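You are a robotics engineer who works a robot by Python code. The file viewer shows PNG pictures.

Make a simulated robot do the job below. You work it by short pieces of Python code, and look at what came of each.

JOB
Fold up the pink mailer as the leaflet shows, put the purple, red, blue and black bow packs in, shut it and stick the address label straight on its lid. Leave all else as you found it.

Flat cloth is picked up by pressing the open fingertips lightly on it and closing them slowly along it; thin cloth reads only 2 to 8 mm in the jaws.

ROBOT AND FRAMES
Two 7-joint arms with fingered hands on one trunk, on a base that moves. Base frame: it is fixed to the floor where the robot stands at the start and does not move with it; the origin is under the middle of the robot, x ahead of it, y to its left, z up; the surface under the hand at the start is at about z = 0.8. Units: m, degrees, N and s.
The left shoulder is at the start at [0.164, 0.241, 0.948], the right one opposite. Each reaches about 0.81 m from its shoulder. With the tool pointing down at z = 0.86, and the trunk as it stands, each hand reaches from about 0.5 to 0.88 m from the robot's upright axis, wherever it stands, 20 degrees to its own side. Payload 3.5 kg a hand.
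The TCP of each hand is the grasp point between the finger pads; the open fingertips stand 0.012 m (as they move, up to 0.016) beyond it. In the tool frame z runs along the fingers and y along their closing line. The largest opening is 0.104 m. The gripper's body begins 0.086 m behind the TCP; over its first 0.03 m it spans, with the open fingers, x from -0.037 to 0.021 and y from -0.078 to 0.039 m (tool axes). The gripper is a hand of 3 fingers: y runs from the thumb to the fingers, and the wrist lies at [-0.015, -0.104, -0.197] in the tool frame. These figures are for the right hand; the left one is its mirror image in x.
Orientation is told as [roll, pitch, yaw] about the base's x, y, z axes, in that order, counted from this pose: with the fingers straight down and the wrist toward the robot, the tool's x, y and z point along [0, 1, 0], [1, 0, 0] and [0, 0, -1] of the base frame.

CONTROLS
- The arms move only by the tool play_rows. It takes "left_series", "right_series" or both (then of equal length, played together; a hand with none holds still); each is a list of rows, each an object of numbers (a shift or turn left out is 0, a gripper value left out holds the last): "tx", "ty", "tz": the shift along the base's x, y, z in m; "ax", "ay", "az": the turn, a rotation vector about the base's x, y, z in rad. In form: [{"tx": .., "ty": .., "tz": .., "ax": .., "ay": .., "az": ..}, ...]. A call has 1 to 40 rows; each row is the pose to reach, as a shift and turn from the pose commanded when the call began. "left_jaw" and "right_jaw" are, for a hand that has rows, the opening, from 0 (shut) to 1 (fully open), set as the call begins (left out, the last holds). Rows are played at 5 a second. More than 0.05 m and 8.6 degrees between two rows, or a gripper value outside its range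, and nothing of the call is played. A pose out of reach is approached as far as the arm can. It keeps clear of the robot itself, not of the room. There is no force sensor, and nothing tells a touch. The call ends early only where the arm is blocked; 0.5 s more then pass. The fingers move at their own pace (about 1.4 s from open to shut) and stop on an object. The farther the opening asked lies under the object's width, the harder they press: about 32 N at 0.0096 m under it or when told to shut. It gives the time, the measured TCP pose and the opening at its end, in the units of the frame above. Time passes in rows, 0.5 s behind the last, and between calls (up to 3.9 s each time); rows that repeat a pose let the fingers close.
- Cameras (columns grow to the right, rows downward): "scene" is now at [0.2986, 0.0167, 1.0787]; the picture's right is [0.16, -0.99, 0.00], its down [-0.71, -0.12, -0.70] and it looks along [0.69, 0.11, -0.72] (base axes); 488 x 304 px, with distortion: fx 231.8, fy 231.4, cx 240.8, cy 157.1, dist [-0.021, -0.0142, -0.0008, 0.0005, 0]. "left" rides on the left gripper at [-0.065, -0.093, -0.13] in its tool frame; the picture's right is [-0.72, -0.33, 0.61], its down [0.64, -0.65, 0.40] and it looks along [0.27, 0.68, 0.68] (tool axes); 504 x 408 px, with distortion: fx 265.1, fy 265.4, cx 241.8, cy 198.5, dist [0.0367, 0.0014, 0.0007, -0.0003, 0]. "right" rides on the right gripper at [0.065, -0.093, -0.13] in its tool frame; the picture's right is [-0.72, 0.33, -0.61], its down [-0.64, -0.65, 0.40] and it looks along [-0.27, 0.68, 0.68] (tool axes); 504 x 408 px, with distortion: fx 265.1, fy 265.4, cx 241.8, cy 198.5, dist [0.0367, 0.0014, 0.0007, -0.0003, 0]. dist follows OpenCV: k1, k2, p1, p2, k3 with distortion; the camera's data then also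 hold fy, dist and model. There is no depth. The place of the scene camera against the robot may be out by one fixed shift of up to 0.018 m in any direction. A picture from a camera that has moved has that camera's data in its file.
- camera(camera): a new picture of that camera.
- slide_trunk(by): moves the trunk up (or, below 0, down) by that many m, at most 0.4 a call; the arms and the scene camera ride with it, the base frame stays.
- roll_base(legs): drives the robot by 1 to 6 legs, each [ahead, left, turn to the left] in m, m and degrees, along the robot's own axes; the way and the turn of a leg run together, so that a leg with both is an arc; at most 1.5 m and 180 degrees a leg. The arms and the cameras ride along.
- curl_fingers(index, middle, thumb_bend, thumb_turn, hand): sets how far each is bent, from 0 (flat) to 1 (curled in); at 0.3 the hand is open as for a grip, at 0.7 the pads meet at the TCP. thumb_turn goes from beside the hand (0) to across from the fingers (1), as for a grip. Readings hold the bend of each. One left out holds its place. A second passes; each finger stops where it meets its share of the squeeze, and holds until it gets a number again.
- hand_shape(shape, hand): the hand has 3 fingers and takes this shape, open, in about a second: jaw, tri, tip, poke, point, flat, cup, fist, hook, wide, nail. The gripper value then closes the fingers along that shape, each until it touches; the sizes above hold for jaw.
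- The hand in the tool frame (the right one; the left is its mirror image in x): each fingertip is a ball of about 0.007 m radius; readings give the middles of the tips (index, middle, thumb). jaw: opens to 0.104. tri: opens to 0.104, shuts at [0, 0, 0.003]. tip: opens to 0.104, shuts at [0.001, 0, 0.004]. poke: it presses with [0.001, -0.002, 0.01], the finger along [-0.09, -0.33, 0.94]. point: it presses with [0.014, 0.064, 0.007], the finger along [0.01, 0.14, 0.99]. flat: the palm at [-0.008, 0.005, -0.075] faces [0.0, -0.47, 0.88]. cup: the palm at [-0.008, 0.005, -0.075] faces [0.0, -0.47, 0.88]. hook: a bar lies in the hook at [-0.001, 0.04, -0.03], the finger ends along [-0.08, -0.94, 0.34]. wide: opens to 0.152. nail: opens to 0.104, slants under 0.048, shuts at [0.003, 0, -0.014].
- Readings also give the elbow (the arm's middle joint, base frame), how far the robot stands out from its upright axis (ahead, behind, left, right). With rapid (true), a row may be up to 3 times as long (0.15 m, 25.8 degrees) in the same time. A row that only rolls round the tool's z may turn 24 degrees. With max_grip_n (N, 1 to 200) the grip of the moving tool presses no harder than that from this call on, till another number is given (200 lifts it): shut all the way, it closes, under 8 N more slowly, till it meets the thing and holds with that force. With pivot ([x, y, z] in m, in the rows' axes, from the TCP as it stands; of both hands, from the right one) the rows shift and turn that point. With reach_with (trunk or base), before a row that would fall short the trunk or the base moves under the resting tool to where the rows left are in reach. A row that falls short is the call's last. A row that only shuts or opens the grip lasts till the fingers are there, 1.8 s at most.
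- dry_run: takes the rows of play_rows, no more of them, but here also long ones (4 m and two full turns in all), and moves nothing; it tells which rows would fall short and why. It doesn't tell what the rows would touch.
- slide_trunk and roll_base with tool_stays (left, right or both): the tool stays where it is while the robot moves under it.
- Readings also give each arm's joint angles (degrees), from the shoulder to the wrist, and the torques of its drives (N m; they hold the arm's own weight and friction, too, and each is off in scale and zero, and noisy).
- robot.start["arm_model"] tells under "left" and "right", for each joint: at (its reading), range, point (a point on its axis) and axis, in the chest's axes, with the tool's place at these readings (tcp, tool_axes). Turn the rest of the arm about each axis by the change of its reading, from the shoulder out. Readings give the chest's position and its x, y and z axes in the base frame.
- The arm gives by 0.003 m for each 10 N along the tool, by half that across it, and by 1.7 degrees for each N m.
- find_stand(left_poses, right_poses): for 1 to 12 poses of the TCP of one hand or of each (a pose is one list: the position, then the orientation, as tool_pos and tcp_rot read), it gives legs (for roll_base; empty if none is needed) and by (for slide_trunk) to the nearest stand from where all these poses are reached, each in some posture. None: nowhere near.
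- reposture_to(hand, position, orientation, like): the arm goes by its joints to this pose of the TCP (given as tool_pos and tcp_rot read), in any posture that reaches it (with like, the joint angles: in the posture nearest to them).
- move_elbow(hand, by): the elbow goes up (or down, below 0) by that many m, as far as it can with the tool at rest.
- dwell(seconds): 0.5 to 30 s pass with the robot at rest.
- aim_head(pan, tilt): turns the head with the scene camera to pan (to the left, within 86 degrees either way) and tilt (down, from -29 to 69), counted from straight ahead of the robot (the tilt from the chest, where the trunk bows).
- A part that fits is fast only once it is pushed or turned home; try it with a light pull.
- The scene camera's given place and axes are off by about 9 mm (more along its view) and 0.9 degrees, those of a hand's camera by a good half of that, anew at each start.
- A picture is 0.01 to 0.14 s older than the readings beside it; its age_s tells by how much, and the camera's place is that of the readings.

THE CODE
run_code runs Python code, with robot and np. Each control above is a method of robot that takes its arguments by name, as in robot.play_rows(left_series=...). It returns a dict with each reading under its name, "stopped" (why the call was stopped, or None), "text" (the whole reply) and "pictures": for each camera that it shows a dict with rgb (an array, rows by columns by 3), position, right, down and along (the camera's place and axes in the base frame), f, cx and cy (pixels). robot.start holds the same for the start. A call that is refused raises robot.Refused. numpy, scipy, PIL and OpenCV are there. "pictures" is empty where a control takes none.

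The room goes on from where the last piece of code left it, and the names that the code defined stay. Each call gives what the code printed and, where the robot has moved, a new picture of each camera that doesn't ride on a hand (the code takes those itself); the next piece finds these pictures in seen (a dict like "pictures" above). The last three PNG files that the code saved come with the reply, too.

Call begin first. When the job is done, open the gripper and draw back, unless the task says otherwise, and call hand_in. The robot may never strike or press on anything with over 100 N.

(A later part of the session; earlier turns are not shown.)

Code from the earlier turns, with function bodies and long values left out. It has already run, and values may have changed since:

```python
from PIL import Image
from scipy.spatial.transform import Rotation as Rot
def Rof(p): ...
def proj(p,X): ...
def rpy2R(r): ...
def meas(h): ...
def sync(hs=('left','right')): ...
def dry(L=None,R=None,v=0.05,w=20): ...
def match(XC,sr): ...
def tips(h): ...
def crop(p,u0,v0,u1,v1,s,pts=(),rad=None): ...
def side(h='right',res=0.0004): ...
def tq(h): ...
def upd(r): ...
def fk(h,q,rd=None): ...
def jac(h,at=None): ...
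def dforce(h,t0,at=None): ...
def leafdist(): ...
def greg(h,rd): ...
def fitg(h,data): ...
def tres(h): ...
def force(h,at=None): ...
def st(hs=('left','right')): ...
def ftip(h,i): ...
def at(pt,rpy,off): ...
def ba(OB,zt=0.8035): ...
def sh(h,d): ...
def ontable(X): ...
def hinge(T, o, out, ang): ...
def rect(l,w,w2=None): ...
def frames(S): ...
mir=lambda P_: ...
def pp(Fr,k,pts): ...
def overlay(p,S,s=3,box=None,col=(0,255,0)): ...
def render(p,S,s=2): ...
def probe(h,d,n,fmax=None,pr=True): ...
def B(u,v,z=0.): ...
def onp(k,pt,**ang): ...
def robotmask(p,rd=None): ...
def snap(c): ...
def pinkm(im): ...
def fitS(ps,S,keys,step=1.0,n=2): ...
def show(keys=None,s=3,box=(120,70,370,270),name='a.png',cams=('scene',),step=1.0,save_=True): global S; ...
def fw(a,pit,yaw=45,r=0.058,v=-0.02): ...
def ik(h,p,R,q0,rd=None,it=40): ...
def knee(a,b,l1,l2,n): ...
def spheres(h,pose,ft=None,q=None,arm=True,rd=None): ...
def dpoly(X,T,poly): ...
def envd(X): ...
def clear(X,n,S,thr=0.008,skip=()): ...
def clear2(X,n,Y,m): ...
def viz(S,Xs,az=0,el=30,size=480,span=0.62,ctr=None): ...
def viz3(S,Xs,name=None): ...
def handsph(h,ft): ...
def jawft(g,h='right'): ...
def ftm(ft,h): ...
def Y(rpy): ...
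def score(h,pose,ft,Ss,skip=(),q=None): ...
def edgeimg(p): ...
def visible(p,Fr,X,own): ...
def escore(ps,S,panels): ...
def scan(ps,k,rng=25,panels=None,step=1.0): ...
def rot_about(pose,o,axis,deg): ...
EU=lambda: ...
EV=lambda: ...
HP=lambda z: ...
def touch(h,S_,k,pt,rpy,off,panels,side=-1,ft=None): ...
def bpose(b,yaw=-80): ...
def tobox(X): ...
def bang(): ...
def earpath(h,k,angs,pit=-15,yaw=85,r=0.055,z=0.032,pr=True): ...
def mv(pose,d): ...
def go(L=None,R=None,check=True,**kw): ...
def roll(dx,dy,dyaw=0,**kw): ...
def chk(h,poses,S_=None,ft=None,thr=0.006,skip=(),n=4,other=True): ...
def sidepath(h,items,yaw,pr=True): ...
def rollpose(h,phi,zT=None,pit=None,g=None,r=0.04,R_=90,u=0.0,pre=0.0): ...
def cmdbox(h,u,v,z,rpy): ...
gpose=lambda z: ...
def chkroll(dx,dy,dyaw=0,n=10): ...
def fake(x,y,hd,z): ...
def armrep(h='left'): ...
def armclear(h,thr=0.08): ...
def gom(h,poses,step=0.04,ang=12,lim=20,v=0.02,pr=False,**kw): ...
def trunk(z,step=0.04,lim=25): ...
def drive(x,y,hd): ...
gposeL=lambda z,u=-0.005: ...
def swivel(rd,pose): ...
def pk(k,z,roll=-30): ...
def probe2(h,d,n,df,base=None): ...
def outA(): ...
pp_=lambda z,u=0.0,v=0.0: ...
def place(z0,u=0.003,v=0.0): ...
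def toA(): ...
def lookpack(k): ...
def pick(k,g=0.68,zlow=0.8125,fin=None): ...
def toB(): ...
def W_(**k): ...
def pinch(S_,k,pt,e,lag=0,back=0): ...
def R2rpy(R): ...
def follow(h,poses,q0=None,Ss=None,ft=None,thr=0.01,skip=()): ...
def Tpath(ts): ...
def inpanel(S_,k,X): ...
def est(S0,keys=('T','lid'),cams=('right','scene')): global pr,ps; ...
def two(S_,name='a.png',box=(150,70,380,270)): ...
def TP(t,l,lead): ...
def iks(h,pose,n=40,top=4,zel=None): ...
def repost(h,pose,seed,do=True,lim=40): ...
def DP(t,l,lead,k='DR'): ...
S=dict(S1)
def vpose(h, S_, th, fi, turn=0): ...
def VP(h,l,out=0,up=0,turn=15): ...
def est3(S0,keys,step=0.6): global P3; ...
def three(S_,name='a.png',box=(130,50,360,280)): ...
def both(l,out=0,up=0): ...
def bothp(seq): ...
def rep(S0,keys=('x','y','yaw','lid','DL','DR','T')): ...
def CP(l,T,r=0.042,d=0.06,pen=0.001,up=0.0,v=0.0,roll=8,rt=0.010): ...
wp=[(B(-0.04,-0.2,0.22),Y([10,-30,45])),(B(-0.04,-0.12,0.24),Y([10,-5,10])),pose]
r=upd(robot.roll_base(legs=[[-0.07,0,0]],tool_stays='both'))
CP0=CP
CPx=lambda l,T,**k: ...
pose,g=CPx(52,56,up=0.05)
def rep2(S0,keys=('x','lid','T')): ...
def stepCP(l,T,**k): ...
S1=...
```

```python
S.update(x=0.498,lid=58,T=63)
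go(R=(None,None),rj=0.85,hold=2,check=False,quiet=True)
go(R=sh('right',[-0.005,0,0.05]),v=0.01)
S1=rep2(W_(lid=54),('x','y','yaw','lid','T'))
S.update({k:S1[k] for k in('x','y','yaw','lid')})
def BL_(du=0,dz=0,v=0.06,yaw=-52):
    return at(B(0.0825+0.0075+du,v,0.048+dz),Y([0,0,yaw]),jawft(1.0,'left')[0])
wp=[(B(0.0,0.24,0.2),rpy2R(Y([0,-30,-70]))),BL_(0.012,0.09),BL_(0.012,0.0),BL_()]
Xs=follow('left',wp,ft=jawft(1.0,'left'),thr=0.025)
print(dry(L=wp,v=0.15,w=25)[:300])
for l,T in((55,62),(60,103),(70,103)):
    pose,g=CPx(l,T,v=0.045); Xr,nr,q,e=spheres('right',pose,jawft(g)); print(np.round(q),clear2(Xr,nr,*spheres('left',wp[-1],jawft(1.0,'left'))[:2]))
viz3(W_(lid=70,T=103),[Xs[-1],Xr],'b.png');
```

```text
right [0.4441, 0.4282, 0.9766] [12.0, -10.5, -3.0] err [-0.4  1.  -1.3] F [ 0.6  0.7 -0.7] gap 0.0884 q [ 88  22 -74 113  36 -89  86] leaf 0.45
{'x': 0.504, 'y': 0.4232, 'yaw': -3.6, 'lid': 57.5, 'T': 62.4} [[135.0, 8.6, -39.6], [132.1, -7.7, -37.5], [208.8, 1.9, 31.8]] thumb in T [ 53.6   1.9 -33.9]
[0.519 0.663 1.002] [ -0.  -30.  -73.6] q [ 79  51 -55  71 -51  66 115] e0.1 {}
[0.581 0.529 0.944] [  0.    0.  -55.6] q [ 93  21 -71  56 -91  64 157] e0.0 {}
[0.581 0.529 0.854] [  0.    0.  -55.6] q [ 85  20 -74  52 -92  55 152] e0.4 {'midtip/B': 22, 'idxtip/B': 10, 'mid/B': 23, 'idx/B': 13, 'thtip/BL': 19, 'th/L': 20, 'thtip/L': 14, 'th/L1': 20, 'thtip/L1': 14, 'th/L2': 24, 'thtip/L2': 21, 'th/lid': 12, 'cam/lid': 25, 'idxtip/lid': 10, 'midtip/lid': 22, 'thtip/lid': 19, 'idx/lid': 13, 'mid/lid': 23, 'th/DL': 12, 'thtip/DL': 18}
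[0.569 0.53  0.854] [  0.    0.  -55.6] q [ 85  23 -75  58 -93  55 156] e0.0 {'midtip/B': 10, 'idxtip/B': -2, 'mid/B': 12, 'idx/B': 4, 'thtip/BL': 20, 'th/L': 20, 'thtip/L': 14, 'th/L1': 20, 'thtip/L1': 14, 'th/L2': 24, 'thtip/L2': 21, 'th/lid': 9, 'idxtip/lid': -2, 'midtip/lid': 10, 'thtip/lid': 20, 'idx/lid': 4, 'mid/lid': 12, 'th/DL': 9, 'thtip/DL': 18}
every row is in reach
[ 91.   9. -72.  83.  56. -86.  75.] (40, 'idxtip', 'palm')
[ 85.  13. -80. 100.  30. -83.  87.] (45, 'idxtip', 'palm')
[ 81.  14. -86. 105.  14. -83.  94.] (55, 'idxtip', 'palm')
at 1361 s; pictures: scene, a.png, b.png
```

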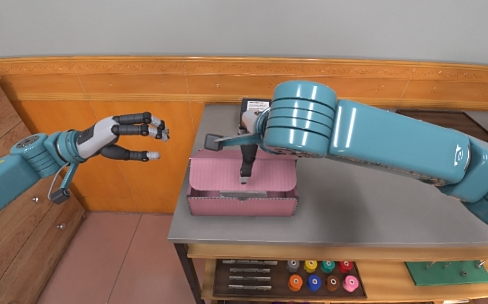

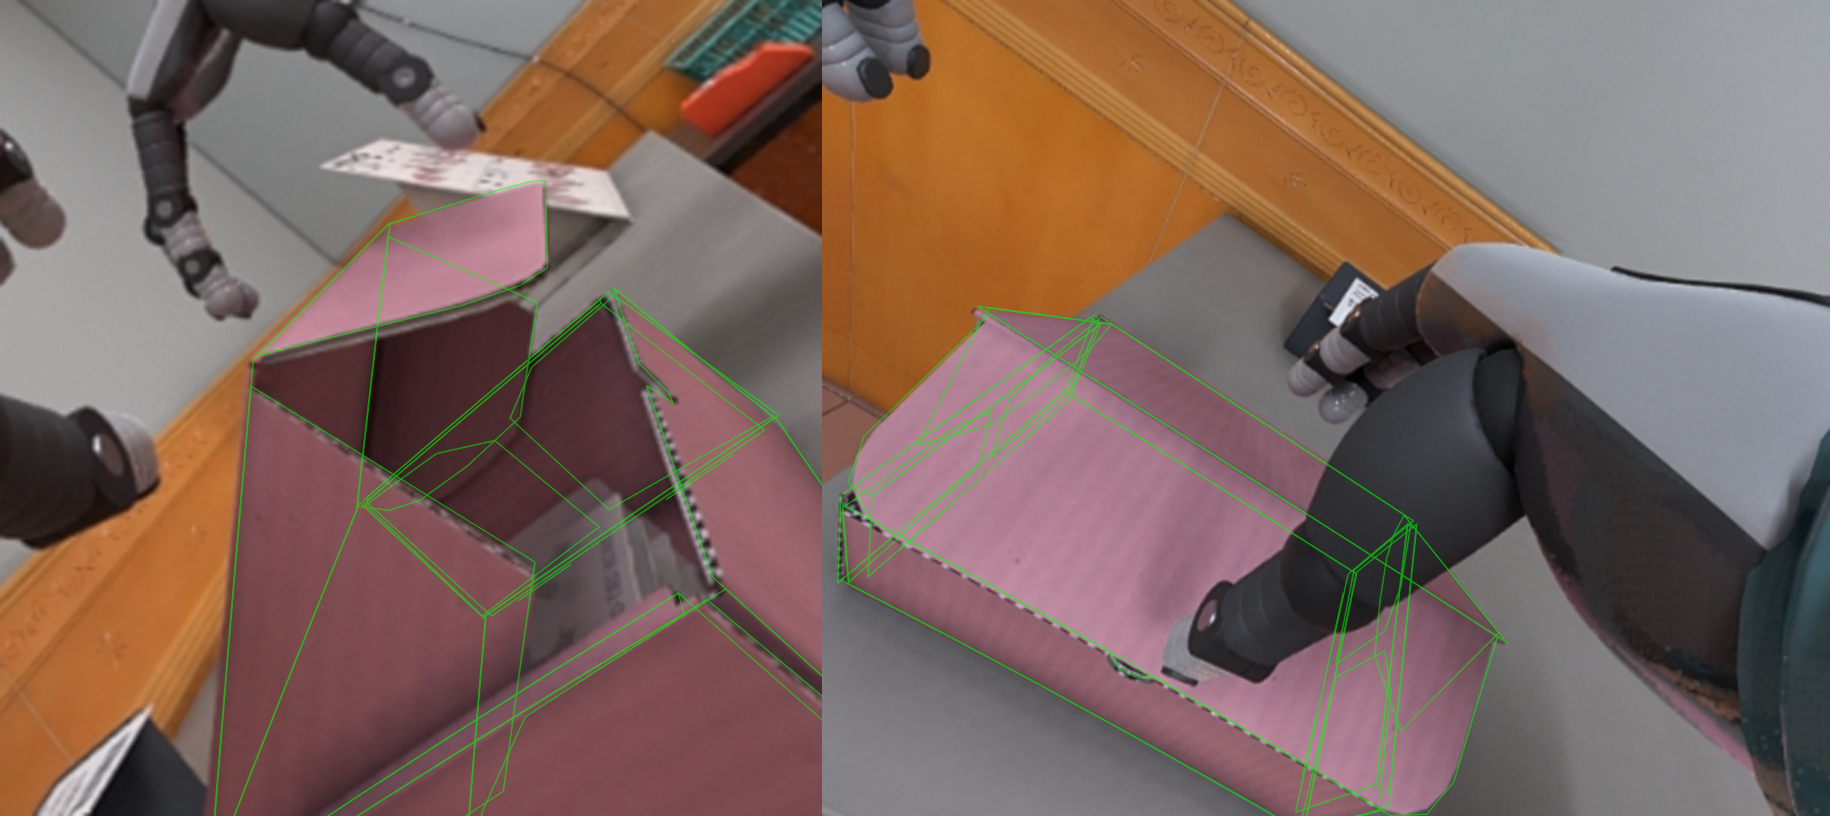

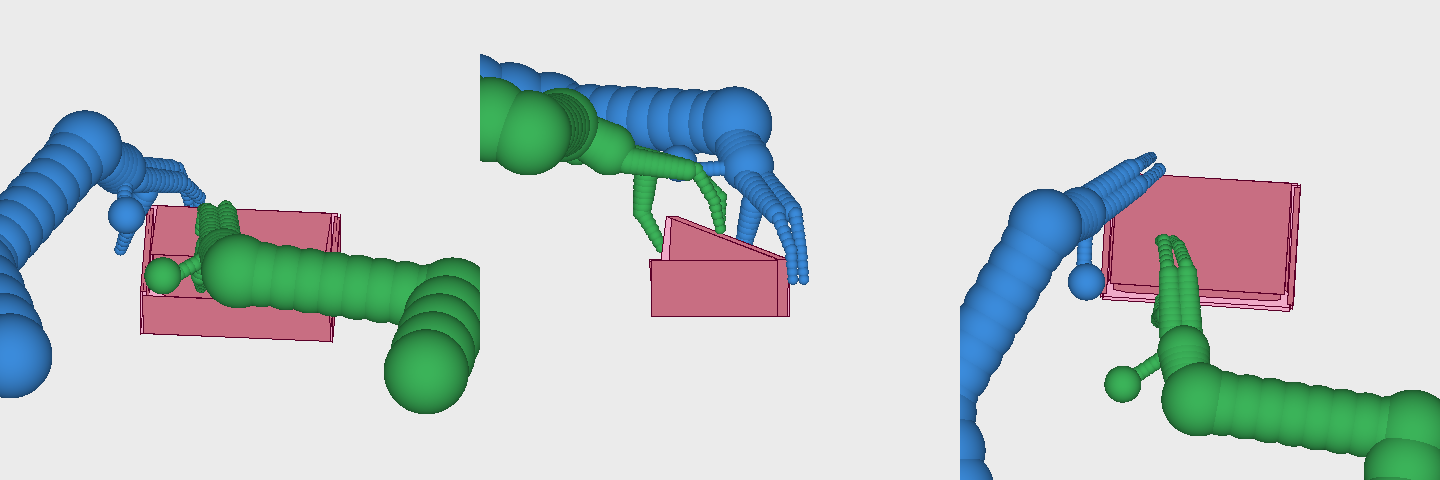

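```python
S.update(x=0.503,y=0.4238,yaw=-3.4,lid=57.5,T=62.5)
wp=[(B(0.0,0.24,0.2),rpy2R(Y([0,-30,-70]))),BL_(0.016,0.10),BL_(0.016,0.0)]
gom('left',wp,lj=1.0,lim=10)
go(L=BL_(0.004),v=0.004)
pose,g=CPx(57.5,54,v=0.045,up=0.012); stepCP.g=g
go(R=[mv(pose,[0,0,0.03]),pose],rj=float(g),v=0.012)
def rep3(S0,keys=('x','yaw','lid','T'),use=(1,2)):
    global P3
    P3=[snap(c) for c in('left','scene','right')]
    S1=fitS([P3[i] for i in use],S0,list(keys),step=0.5) if keys else S0
    print({k:S1[k] for k in('x','y','yaw','lid','T')},np.round(inpanel(S1,'lid',tips('right'))*1000,1).tolist(),'thumb in T',np.round(inpanel(S1,'T',tips('right')[2])*1000,1),'block',np.round(tobox(tips('left')[0])*1000,1))
    Image.fromarray(np.hstack([overlay(P3[0],S1,2)[:,40:],overlay(P3[2],S1,2)[:,:-40]])).save('a.png')
    Image.fromarray(np.hstack([overlay(P3[1],None,5,(160,110,330,240)),overlay(P3[1],S1,5,(160,110,330,240))])).save('b.png')
    return S1
S1=rep3(S,('x','y','yaw','lid','T'),(0,1,2))
```

```text
left [0.5829, 0.5291, 0.8552] [-0.1, -0.1, -55.5] err [-0.9 -0.3  1.2] F [-0.8  0.6  2. ] gap 0.0959 q [ 94  20 -94  51 -74  47 150] 
  elbow [0.2936, 0.7537, 1.0927] {'cam/lid': 26, 'cam/T': 29, 'cam/DL': 29, 'flange/lid': 56}
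left [0.5714, 0.5292, 0.8547] [-0.1, -0.2, -55.4] err [-0.4 -0.9  0.7] F [-0.3  0.5  1.8] gap 0.0959 q [ 94  23 -95  58 -76  45 155] 
right [0.464, 0.4714, 0.9579] [11.7, 11.6, -3.3] err [-1.  -0.1 -2.4] F [ 0.8  0.7 -1.4] gap 0.0862 q [ 91   8 -70  84  56 -89  74] leaf 0.51
{'x': 0.5034, 'y': 0.4251, 'yaw': -0.2, 'lid': 54.5, 'T': 39.9} [[99.0, 50.6, -13.8], [98.7, 33.5, -10.4], [190.1, 49.9, 30.1]] thumb in T [47.  49.9 -0.1] block [86.3 68.5 47.9]
at 1374 s; pictures: scene, a.png, b.png
```

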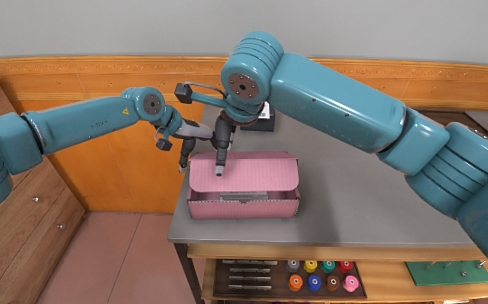

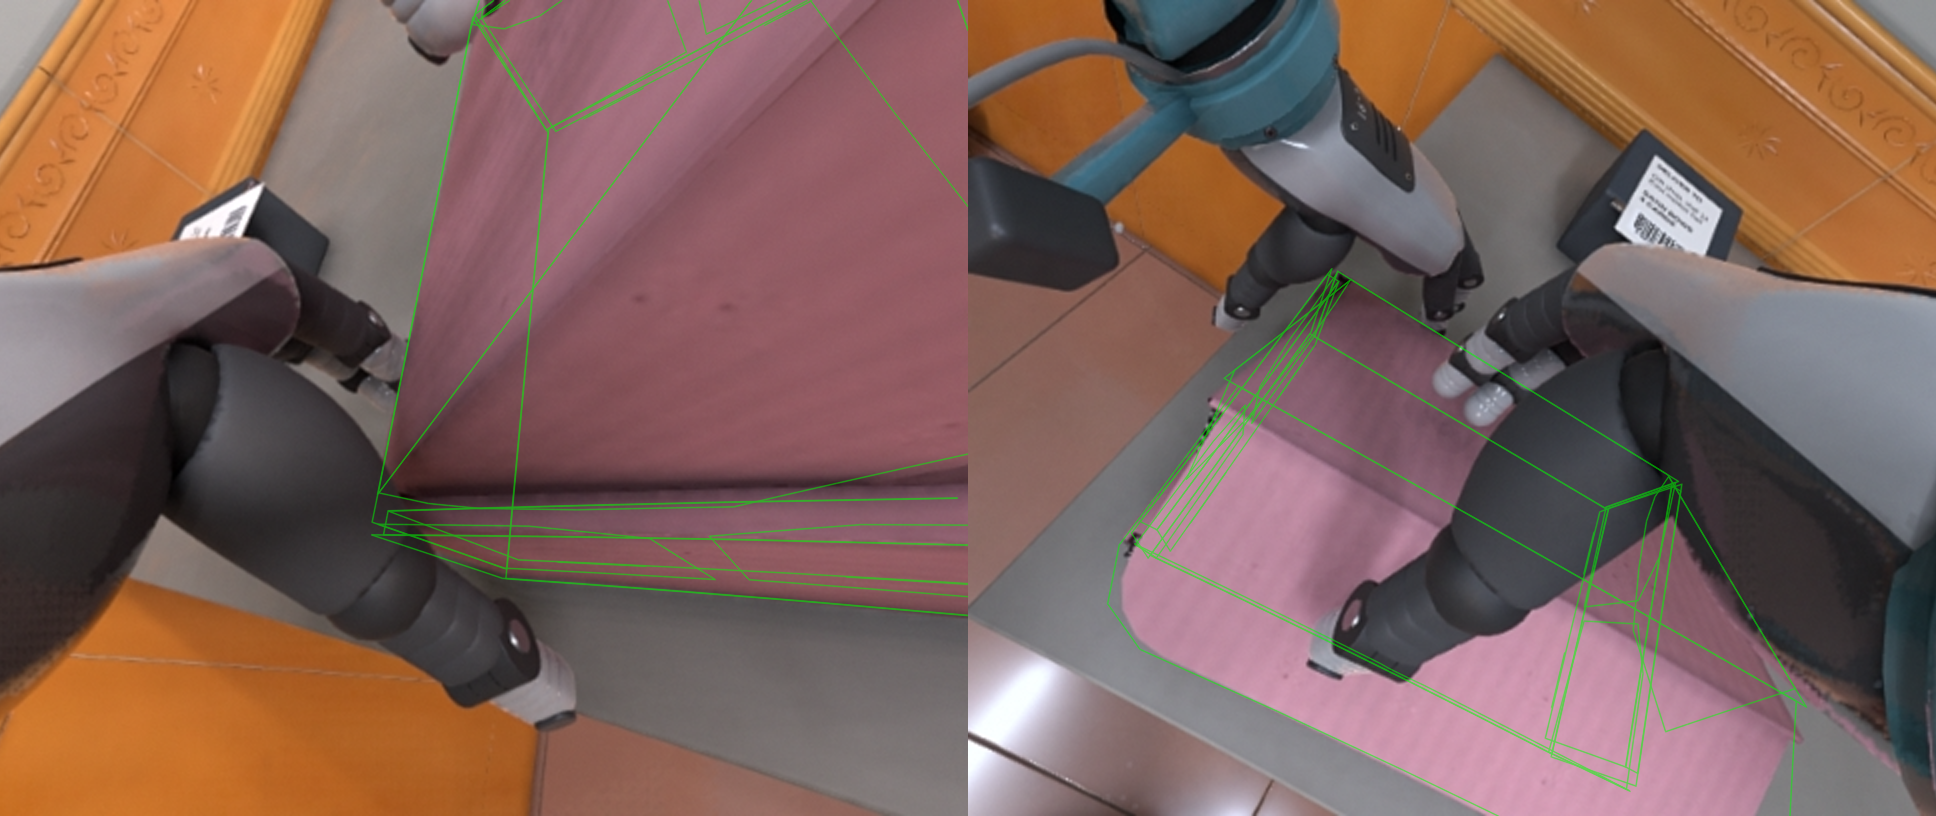

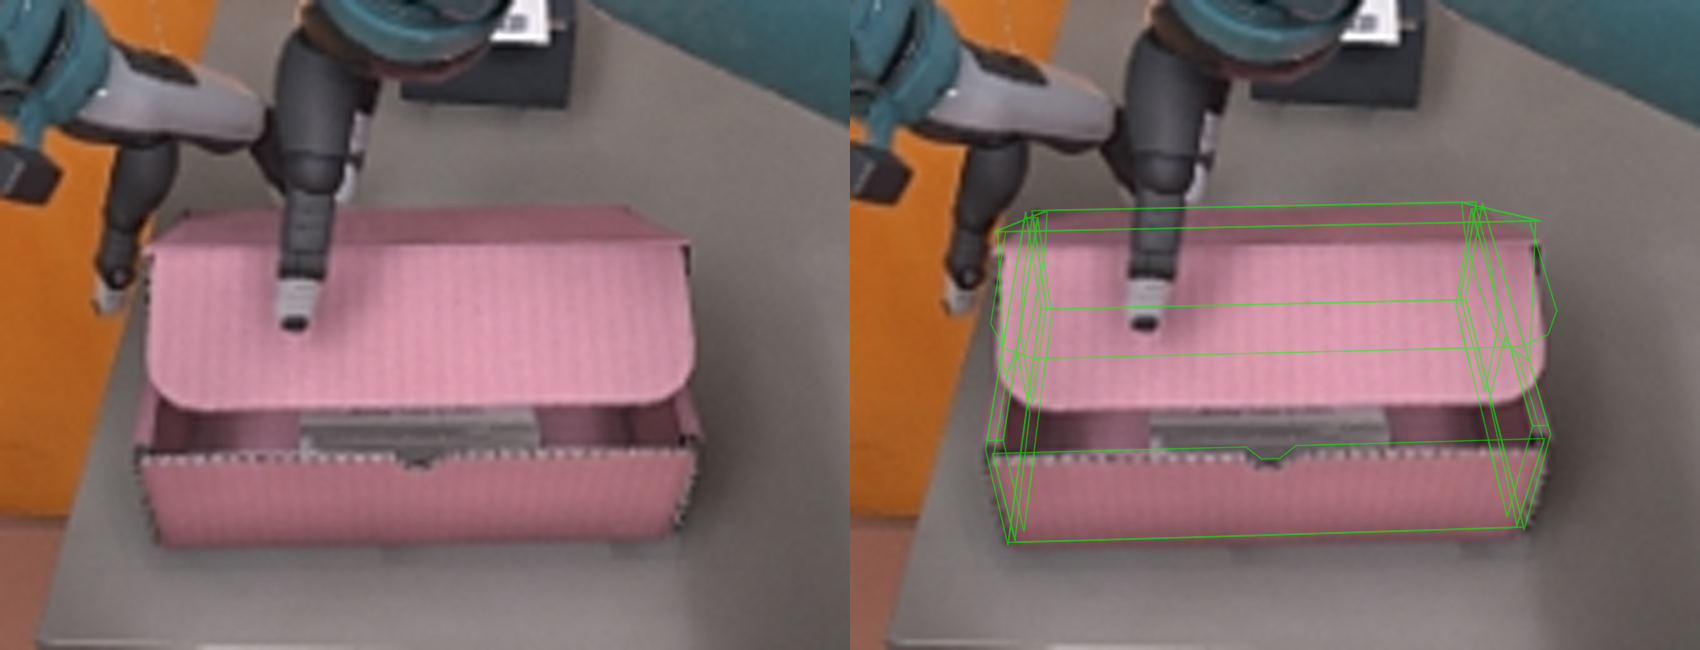

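```python
S1=fitS([P3[1]],S,['x','y','yaw'],step=0.5); print(S1)
S.update(x=0.5015,y=0.424,yaw=S1['yaw'])
kw=dict(v=0.05,rt=0.009)
for l,T in((57.5,60),(58,68),(58.5,77),(59,85),(59.5,92)):
    stepCP(l,T,**kw)
st()
S1=rep3(W_(lid=60,T=88),())
```

```text
{'x': 0.4993, 'y': 0.4252, 'yaw': -0.3, 'F': 86.5, 'FL': 90.0, 'FR': 90.0, 'B': 89.0, 'lid': 57.5, 'DL': 87.0, 'BL': 90.0, 'BR': 90.0, 'R': 90.0, 'R1': 90.0, 'R2': 90.0, 'L': 90.0, 'L1': 90.0, 'L2': 90.0, 'T': 62.5, 'DR': 87.0}
left [0.5702, 0.5292, 0.8551] [-0.1, -0.2, -55.4] err [-1.6 -0.9  1.1] F [ 1.6 -0.4  1.3] gap 0.0981 q [ 94  23 -95  58 -76  45 155] 
right [0.4642, 0.4741, 0.9311] [11.7, -5.7, -0.3] err [-0.5 -0.4 -0.3] F [-2.4  0.2  2.1] gap 0.0726 q [ 85  13 -77  99  36 -83  82] leaf 0.48
{'x': 0.5015, 'y': 0.424, 'yaw': -0.3, 'lid': 60, 'T': 88} [[94.0, 56.2, -10.0], [92.4, 40.1, -7.6], [164.6, 50.4, 41.8]] thumb in T [42.1 50.4 -9.1] block [96.7 54.4 50.5]
at 1379 s; pictures: scene, a.png, b.png
```

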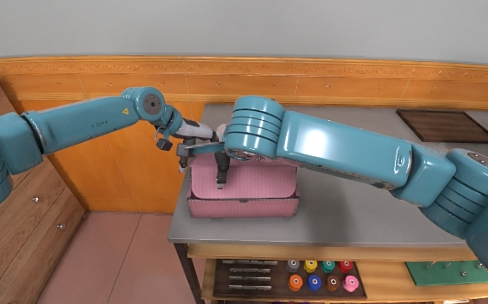

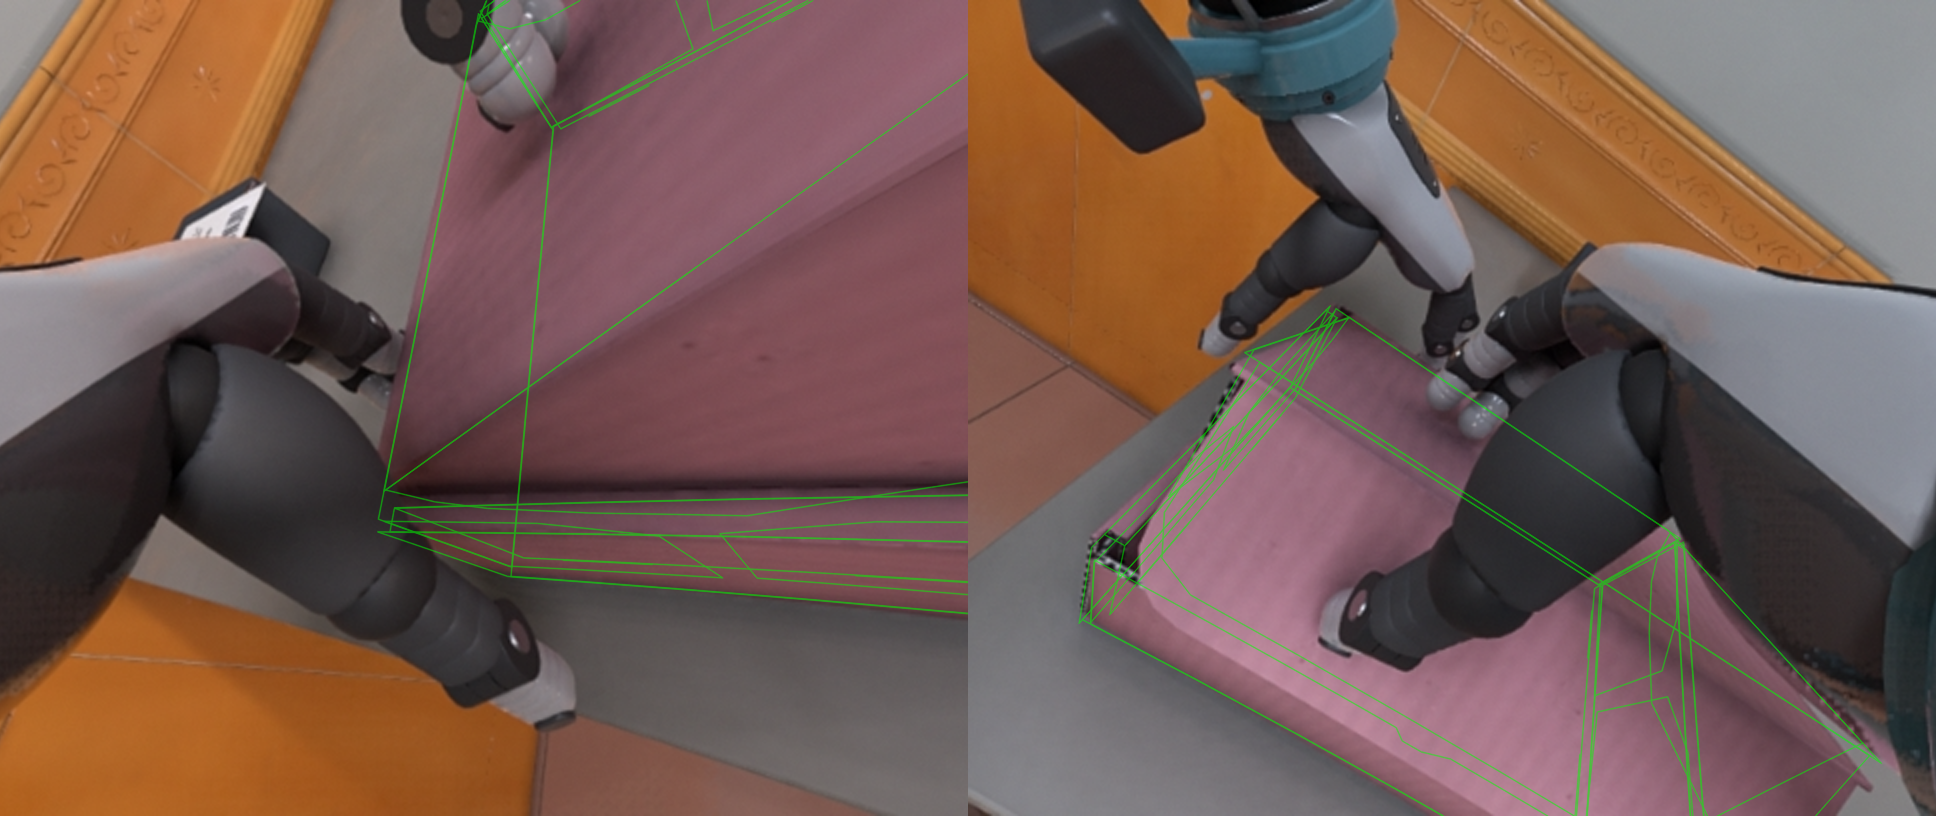

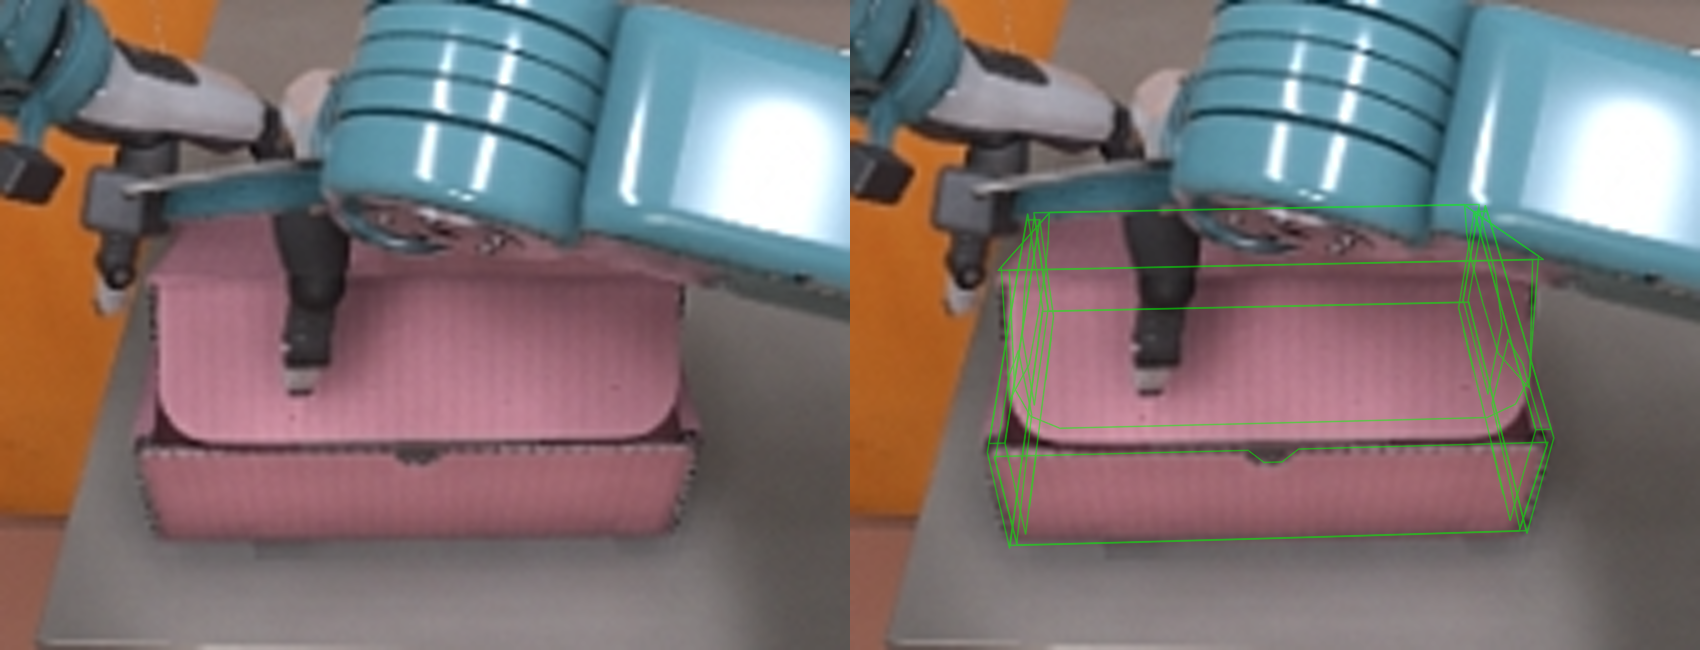

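```python
from scipy.optimize import least_squares
def ptfit(S0,keys,obs,prior=None):
    # obs: (picture, panel, point or (point,point) for a line, pixel)
    sc=np.array([0.001 if k in('x','y','z') else 1. for k in keys]); x0=np.array([S0[k] for k in keys])
    def res(x):
        s=dict(S0); s.update(zip(keys,x0+x*sc)); Fr=frames(s); out=[]
        for p,k,pt,uv in obs:
            U=np.atleast_2d(proj(p,pp(Fr,k,pt)))
            if len(U)==1: out+=list(U[0]-uv)
            else:
                L_=np.atleast_2d(proj(p,pp(Fr,k,np.linspace(pt[0],pt[1],30)))); i=min(np.linalg.norm(L_-uv,axis=1).argmin(),28)
                d=L_[i+1]-L_[i]; d/=np.linalg.norm(d); e=uv-L_[i]; out.append(d[0]*e[1]-d[1]*e[0])
        return np.r_[out,0.02*x]
    r=least_squares(res,np.zeros(len(keys)),loss='soft_l1'); s=dict(S0); s.update({k:round(float(v),4 if k in 'xyz' else 1) for k,v in zip(keys,x0+r.x*sc)})
    print({k:s[k] for k in keys},'res',np.round(r.fun[:-len(keys)],1)); return s
rr=lambda x,y:np.array([(x-968)/2-.25,y/2-.25]); ss=lambda x,y:np.array([160+x/5-.4,110+y/5-.4])
R_,C_=P3[2],P3[1]
tipL=[(0.0675,-0.09,-0.0015),(0.0675,0.09,-0.0015)]
obs=[(R_,'lid',[(0.154,0.1125,-0.0015)],rr(1231,366)),(R_,'lid',[(0.154,-0.1125,-0.0015)],rr(1868,788)),(R_,'L',[(0.0735,0.0795,-0.0015)],rr(1089,545)),(R_,'base',[(-0.08,0.126,-0.0015)],rr(1080,621)),
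(R_,'T',tipL,rr(1190,633)),(R_,'T',tipL,rr(1480,810)),
(C_,'base',[(-0.08,0.126,0.0735)],ss(137,447)),(C_,'base',[(-0.08,-0.126,0.0735)],ss(703,441)),(C_,'base',[(-0.08,0.126,-0.0015)],ss(157,537)),(C_,'base',[(-0.08,-0.126,-0.0015)],ss(675,534)),
(C_,'lid',[(0.154,0.1125,-0.0015)],ss(150,279)),(C_,'lid',[(0.154,-0.1125,-0.0015)],ss(690,280)),(C_,'T',tipL,ss(300,442)),(C_,'T',tipL,ss(600,439))]
obs[2]=(R_,'base',[(-0.08,0.126,0.0735)],rr(1089,545))
S1=ptfit(W_(lid=63,T=80),['x','y','yaw','lid','T'],obs)
rep3(S1,());
```

```text
{'x': 0.5001, 'y': 0.4235, 'yaw': -1.3, 'lid': 62.7, 'T': 82.4} res [ 0.9  1.2  0.9 -0.2 -0.2 -3.8 -1.7 -1.9  1.  -1.9 -1.1  0.1  0.7 -0.1 -0.4  1.9  0.7  1.  -0.5  0.8  0.6 -0.4  0.9  0.7]
{'x': 0.5001, 'y': 0.4235, 'yaw': -1.3, 'lid': 62.7, 'T': 82.4} [[93.0, 56.8, -14.7], [91.3, 40.7, -12.2], [165.9, 49.5, 33.8]] thumb in T [35.  49.5 -7.3] block [96.7 54.4 50.5]
at 1379 s; pictures: a.png, b.png
```

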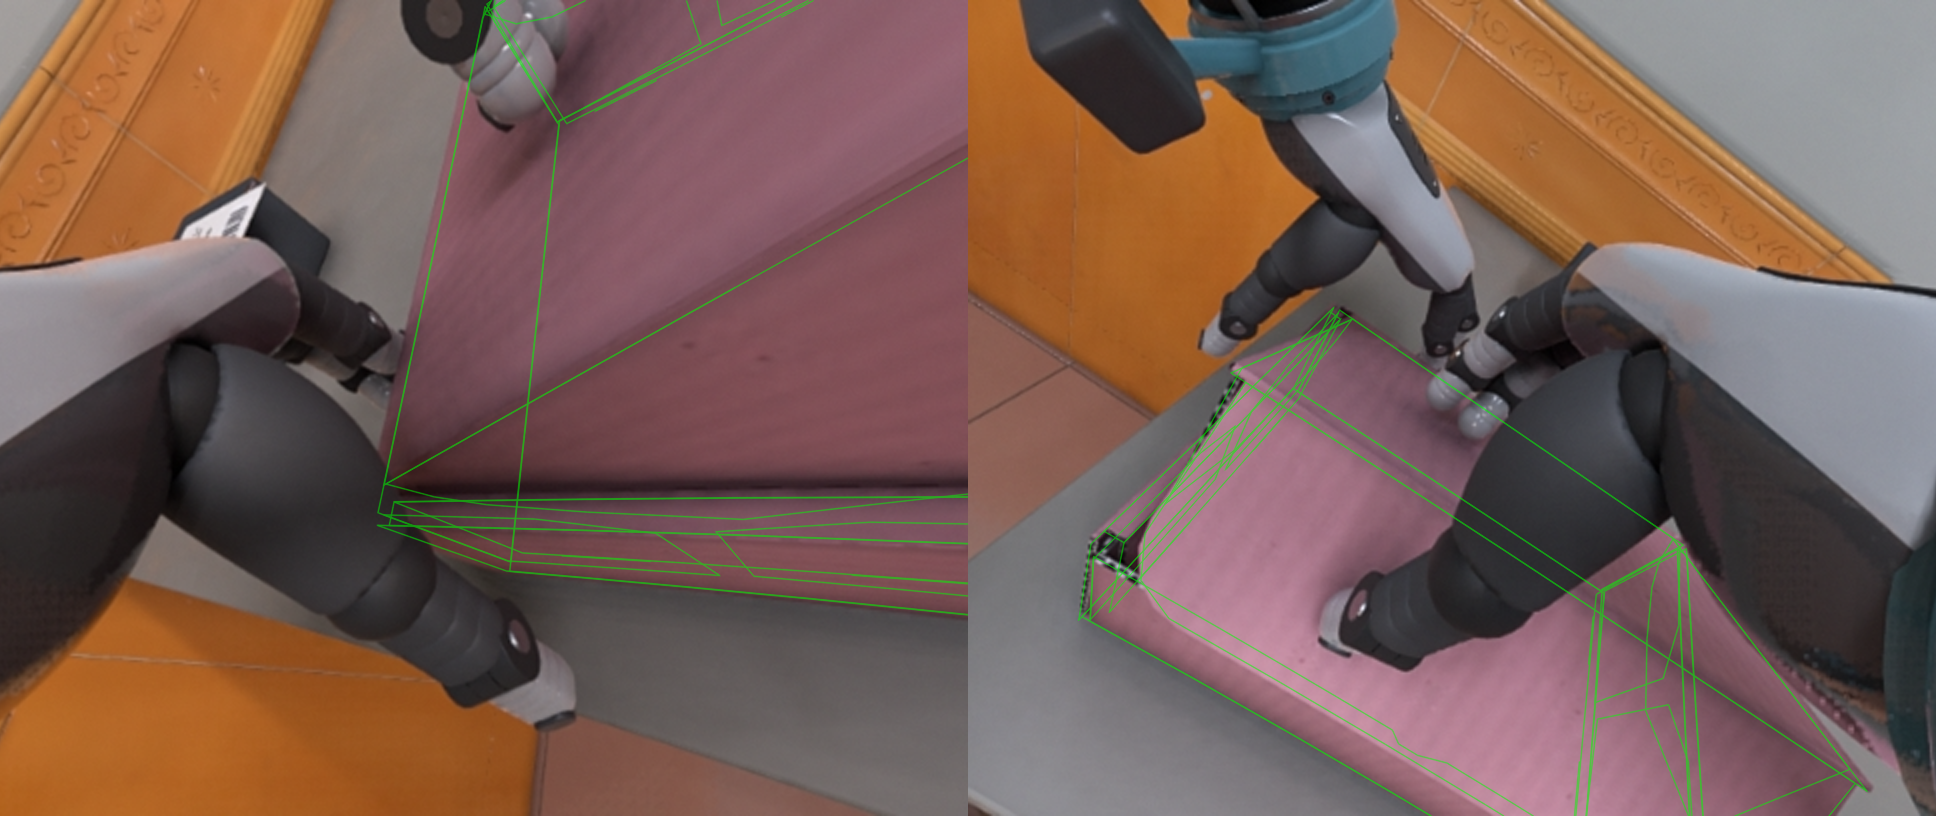

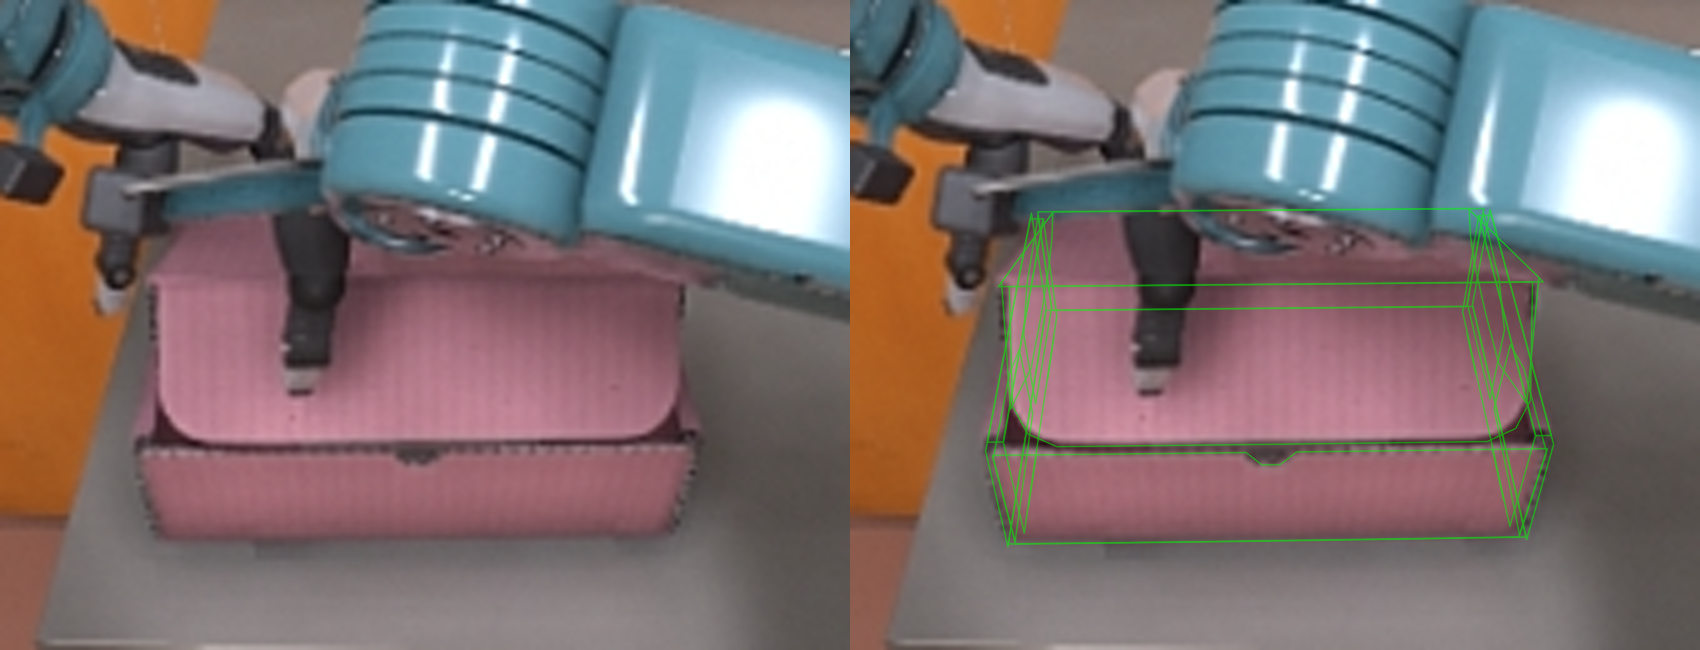

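```python
S.update(x=0.5005,y=0.4235,yaw=-1.3)
dv=EU()*np.cos(np.radians(20))-np.array([0,0,1.])*np.sin(np.radians(20))
for i in range(3):
    go(R=sh('right',dv*0.005),v=0.003,check=False)
st(['left'])
S1=rep3(W_(x=0.503,lid=62.5,T=98),())
save_c=lambda: Image.fromarray(np.hstack([overlay(P3[2],None,4,(30,150,270,400)),overlay(P3[2],S1,4,(30,150,270,400))])).save('c.png')
save_c()
```

```text
right [0.4678, 0.4739, 0.9292] [11.8, -5.6, -0.4] err [-1.6 -0.5 -0.5] F [-4.7 -0.6  2.6] gap 0.0713 q [ 85  13 -77  98  36 -82  81] leaf 0.48
right [0.4717, 0.4738, 0.9275] [11.7, -5.4, -0.3] err [-2.4 -0.5 -0.5] F [-4.2 -0.1  1.1] gap 0.0715 q [ 85  13 -77  96  36 -81  81] leaf 0.48
right [0.4775, 0.4732, 0.9248] [11.7, -5.4, -0.3] err [-1.3 -1.  -1.5] F [-5.8 -0.3  1.9] gap 0.0711 q [ 85  12 -77  95  36 -80  80] leaf 0.48
left [0.5722, 0.5294, 0.855] [-0.1, -0.2, -54.9] err [ 0.4 -0.7  1. ] F [ 5.2 -1.   2.1] gap 0.0975 q [ 94  23 -95  58 -76  45 155] 
{'x': 0.503, 'y': 0.4235, 'yaw': -1.3, 'lid': 62.5, 'T': 98} [[80.8, 56.2, -13.6], [79.1, 40.0, -11.2], [153.5, 49.0, 34.4]] thumb in T [34.1 49.  -4.3] block [98.3 57.5 50.4]
at 1382 s; pictures: scene, a.png, b.png, c.png
```

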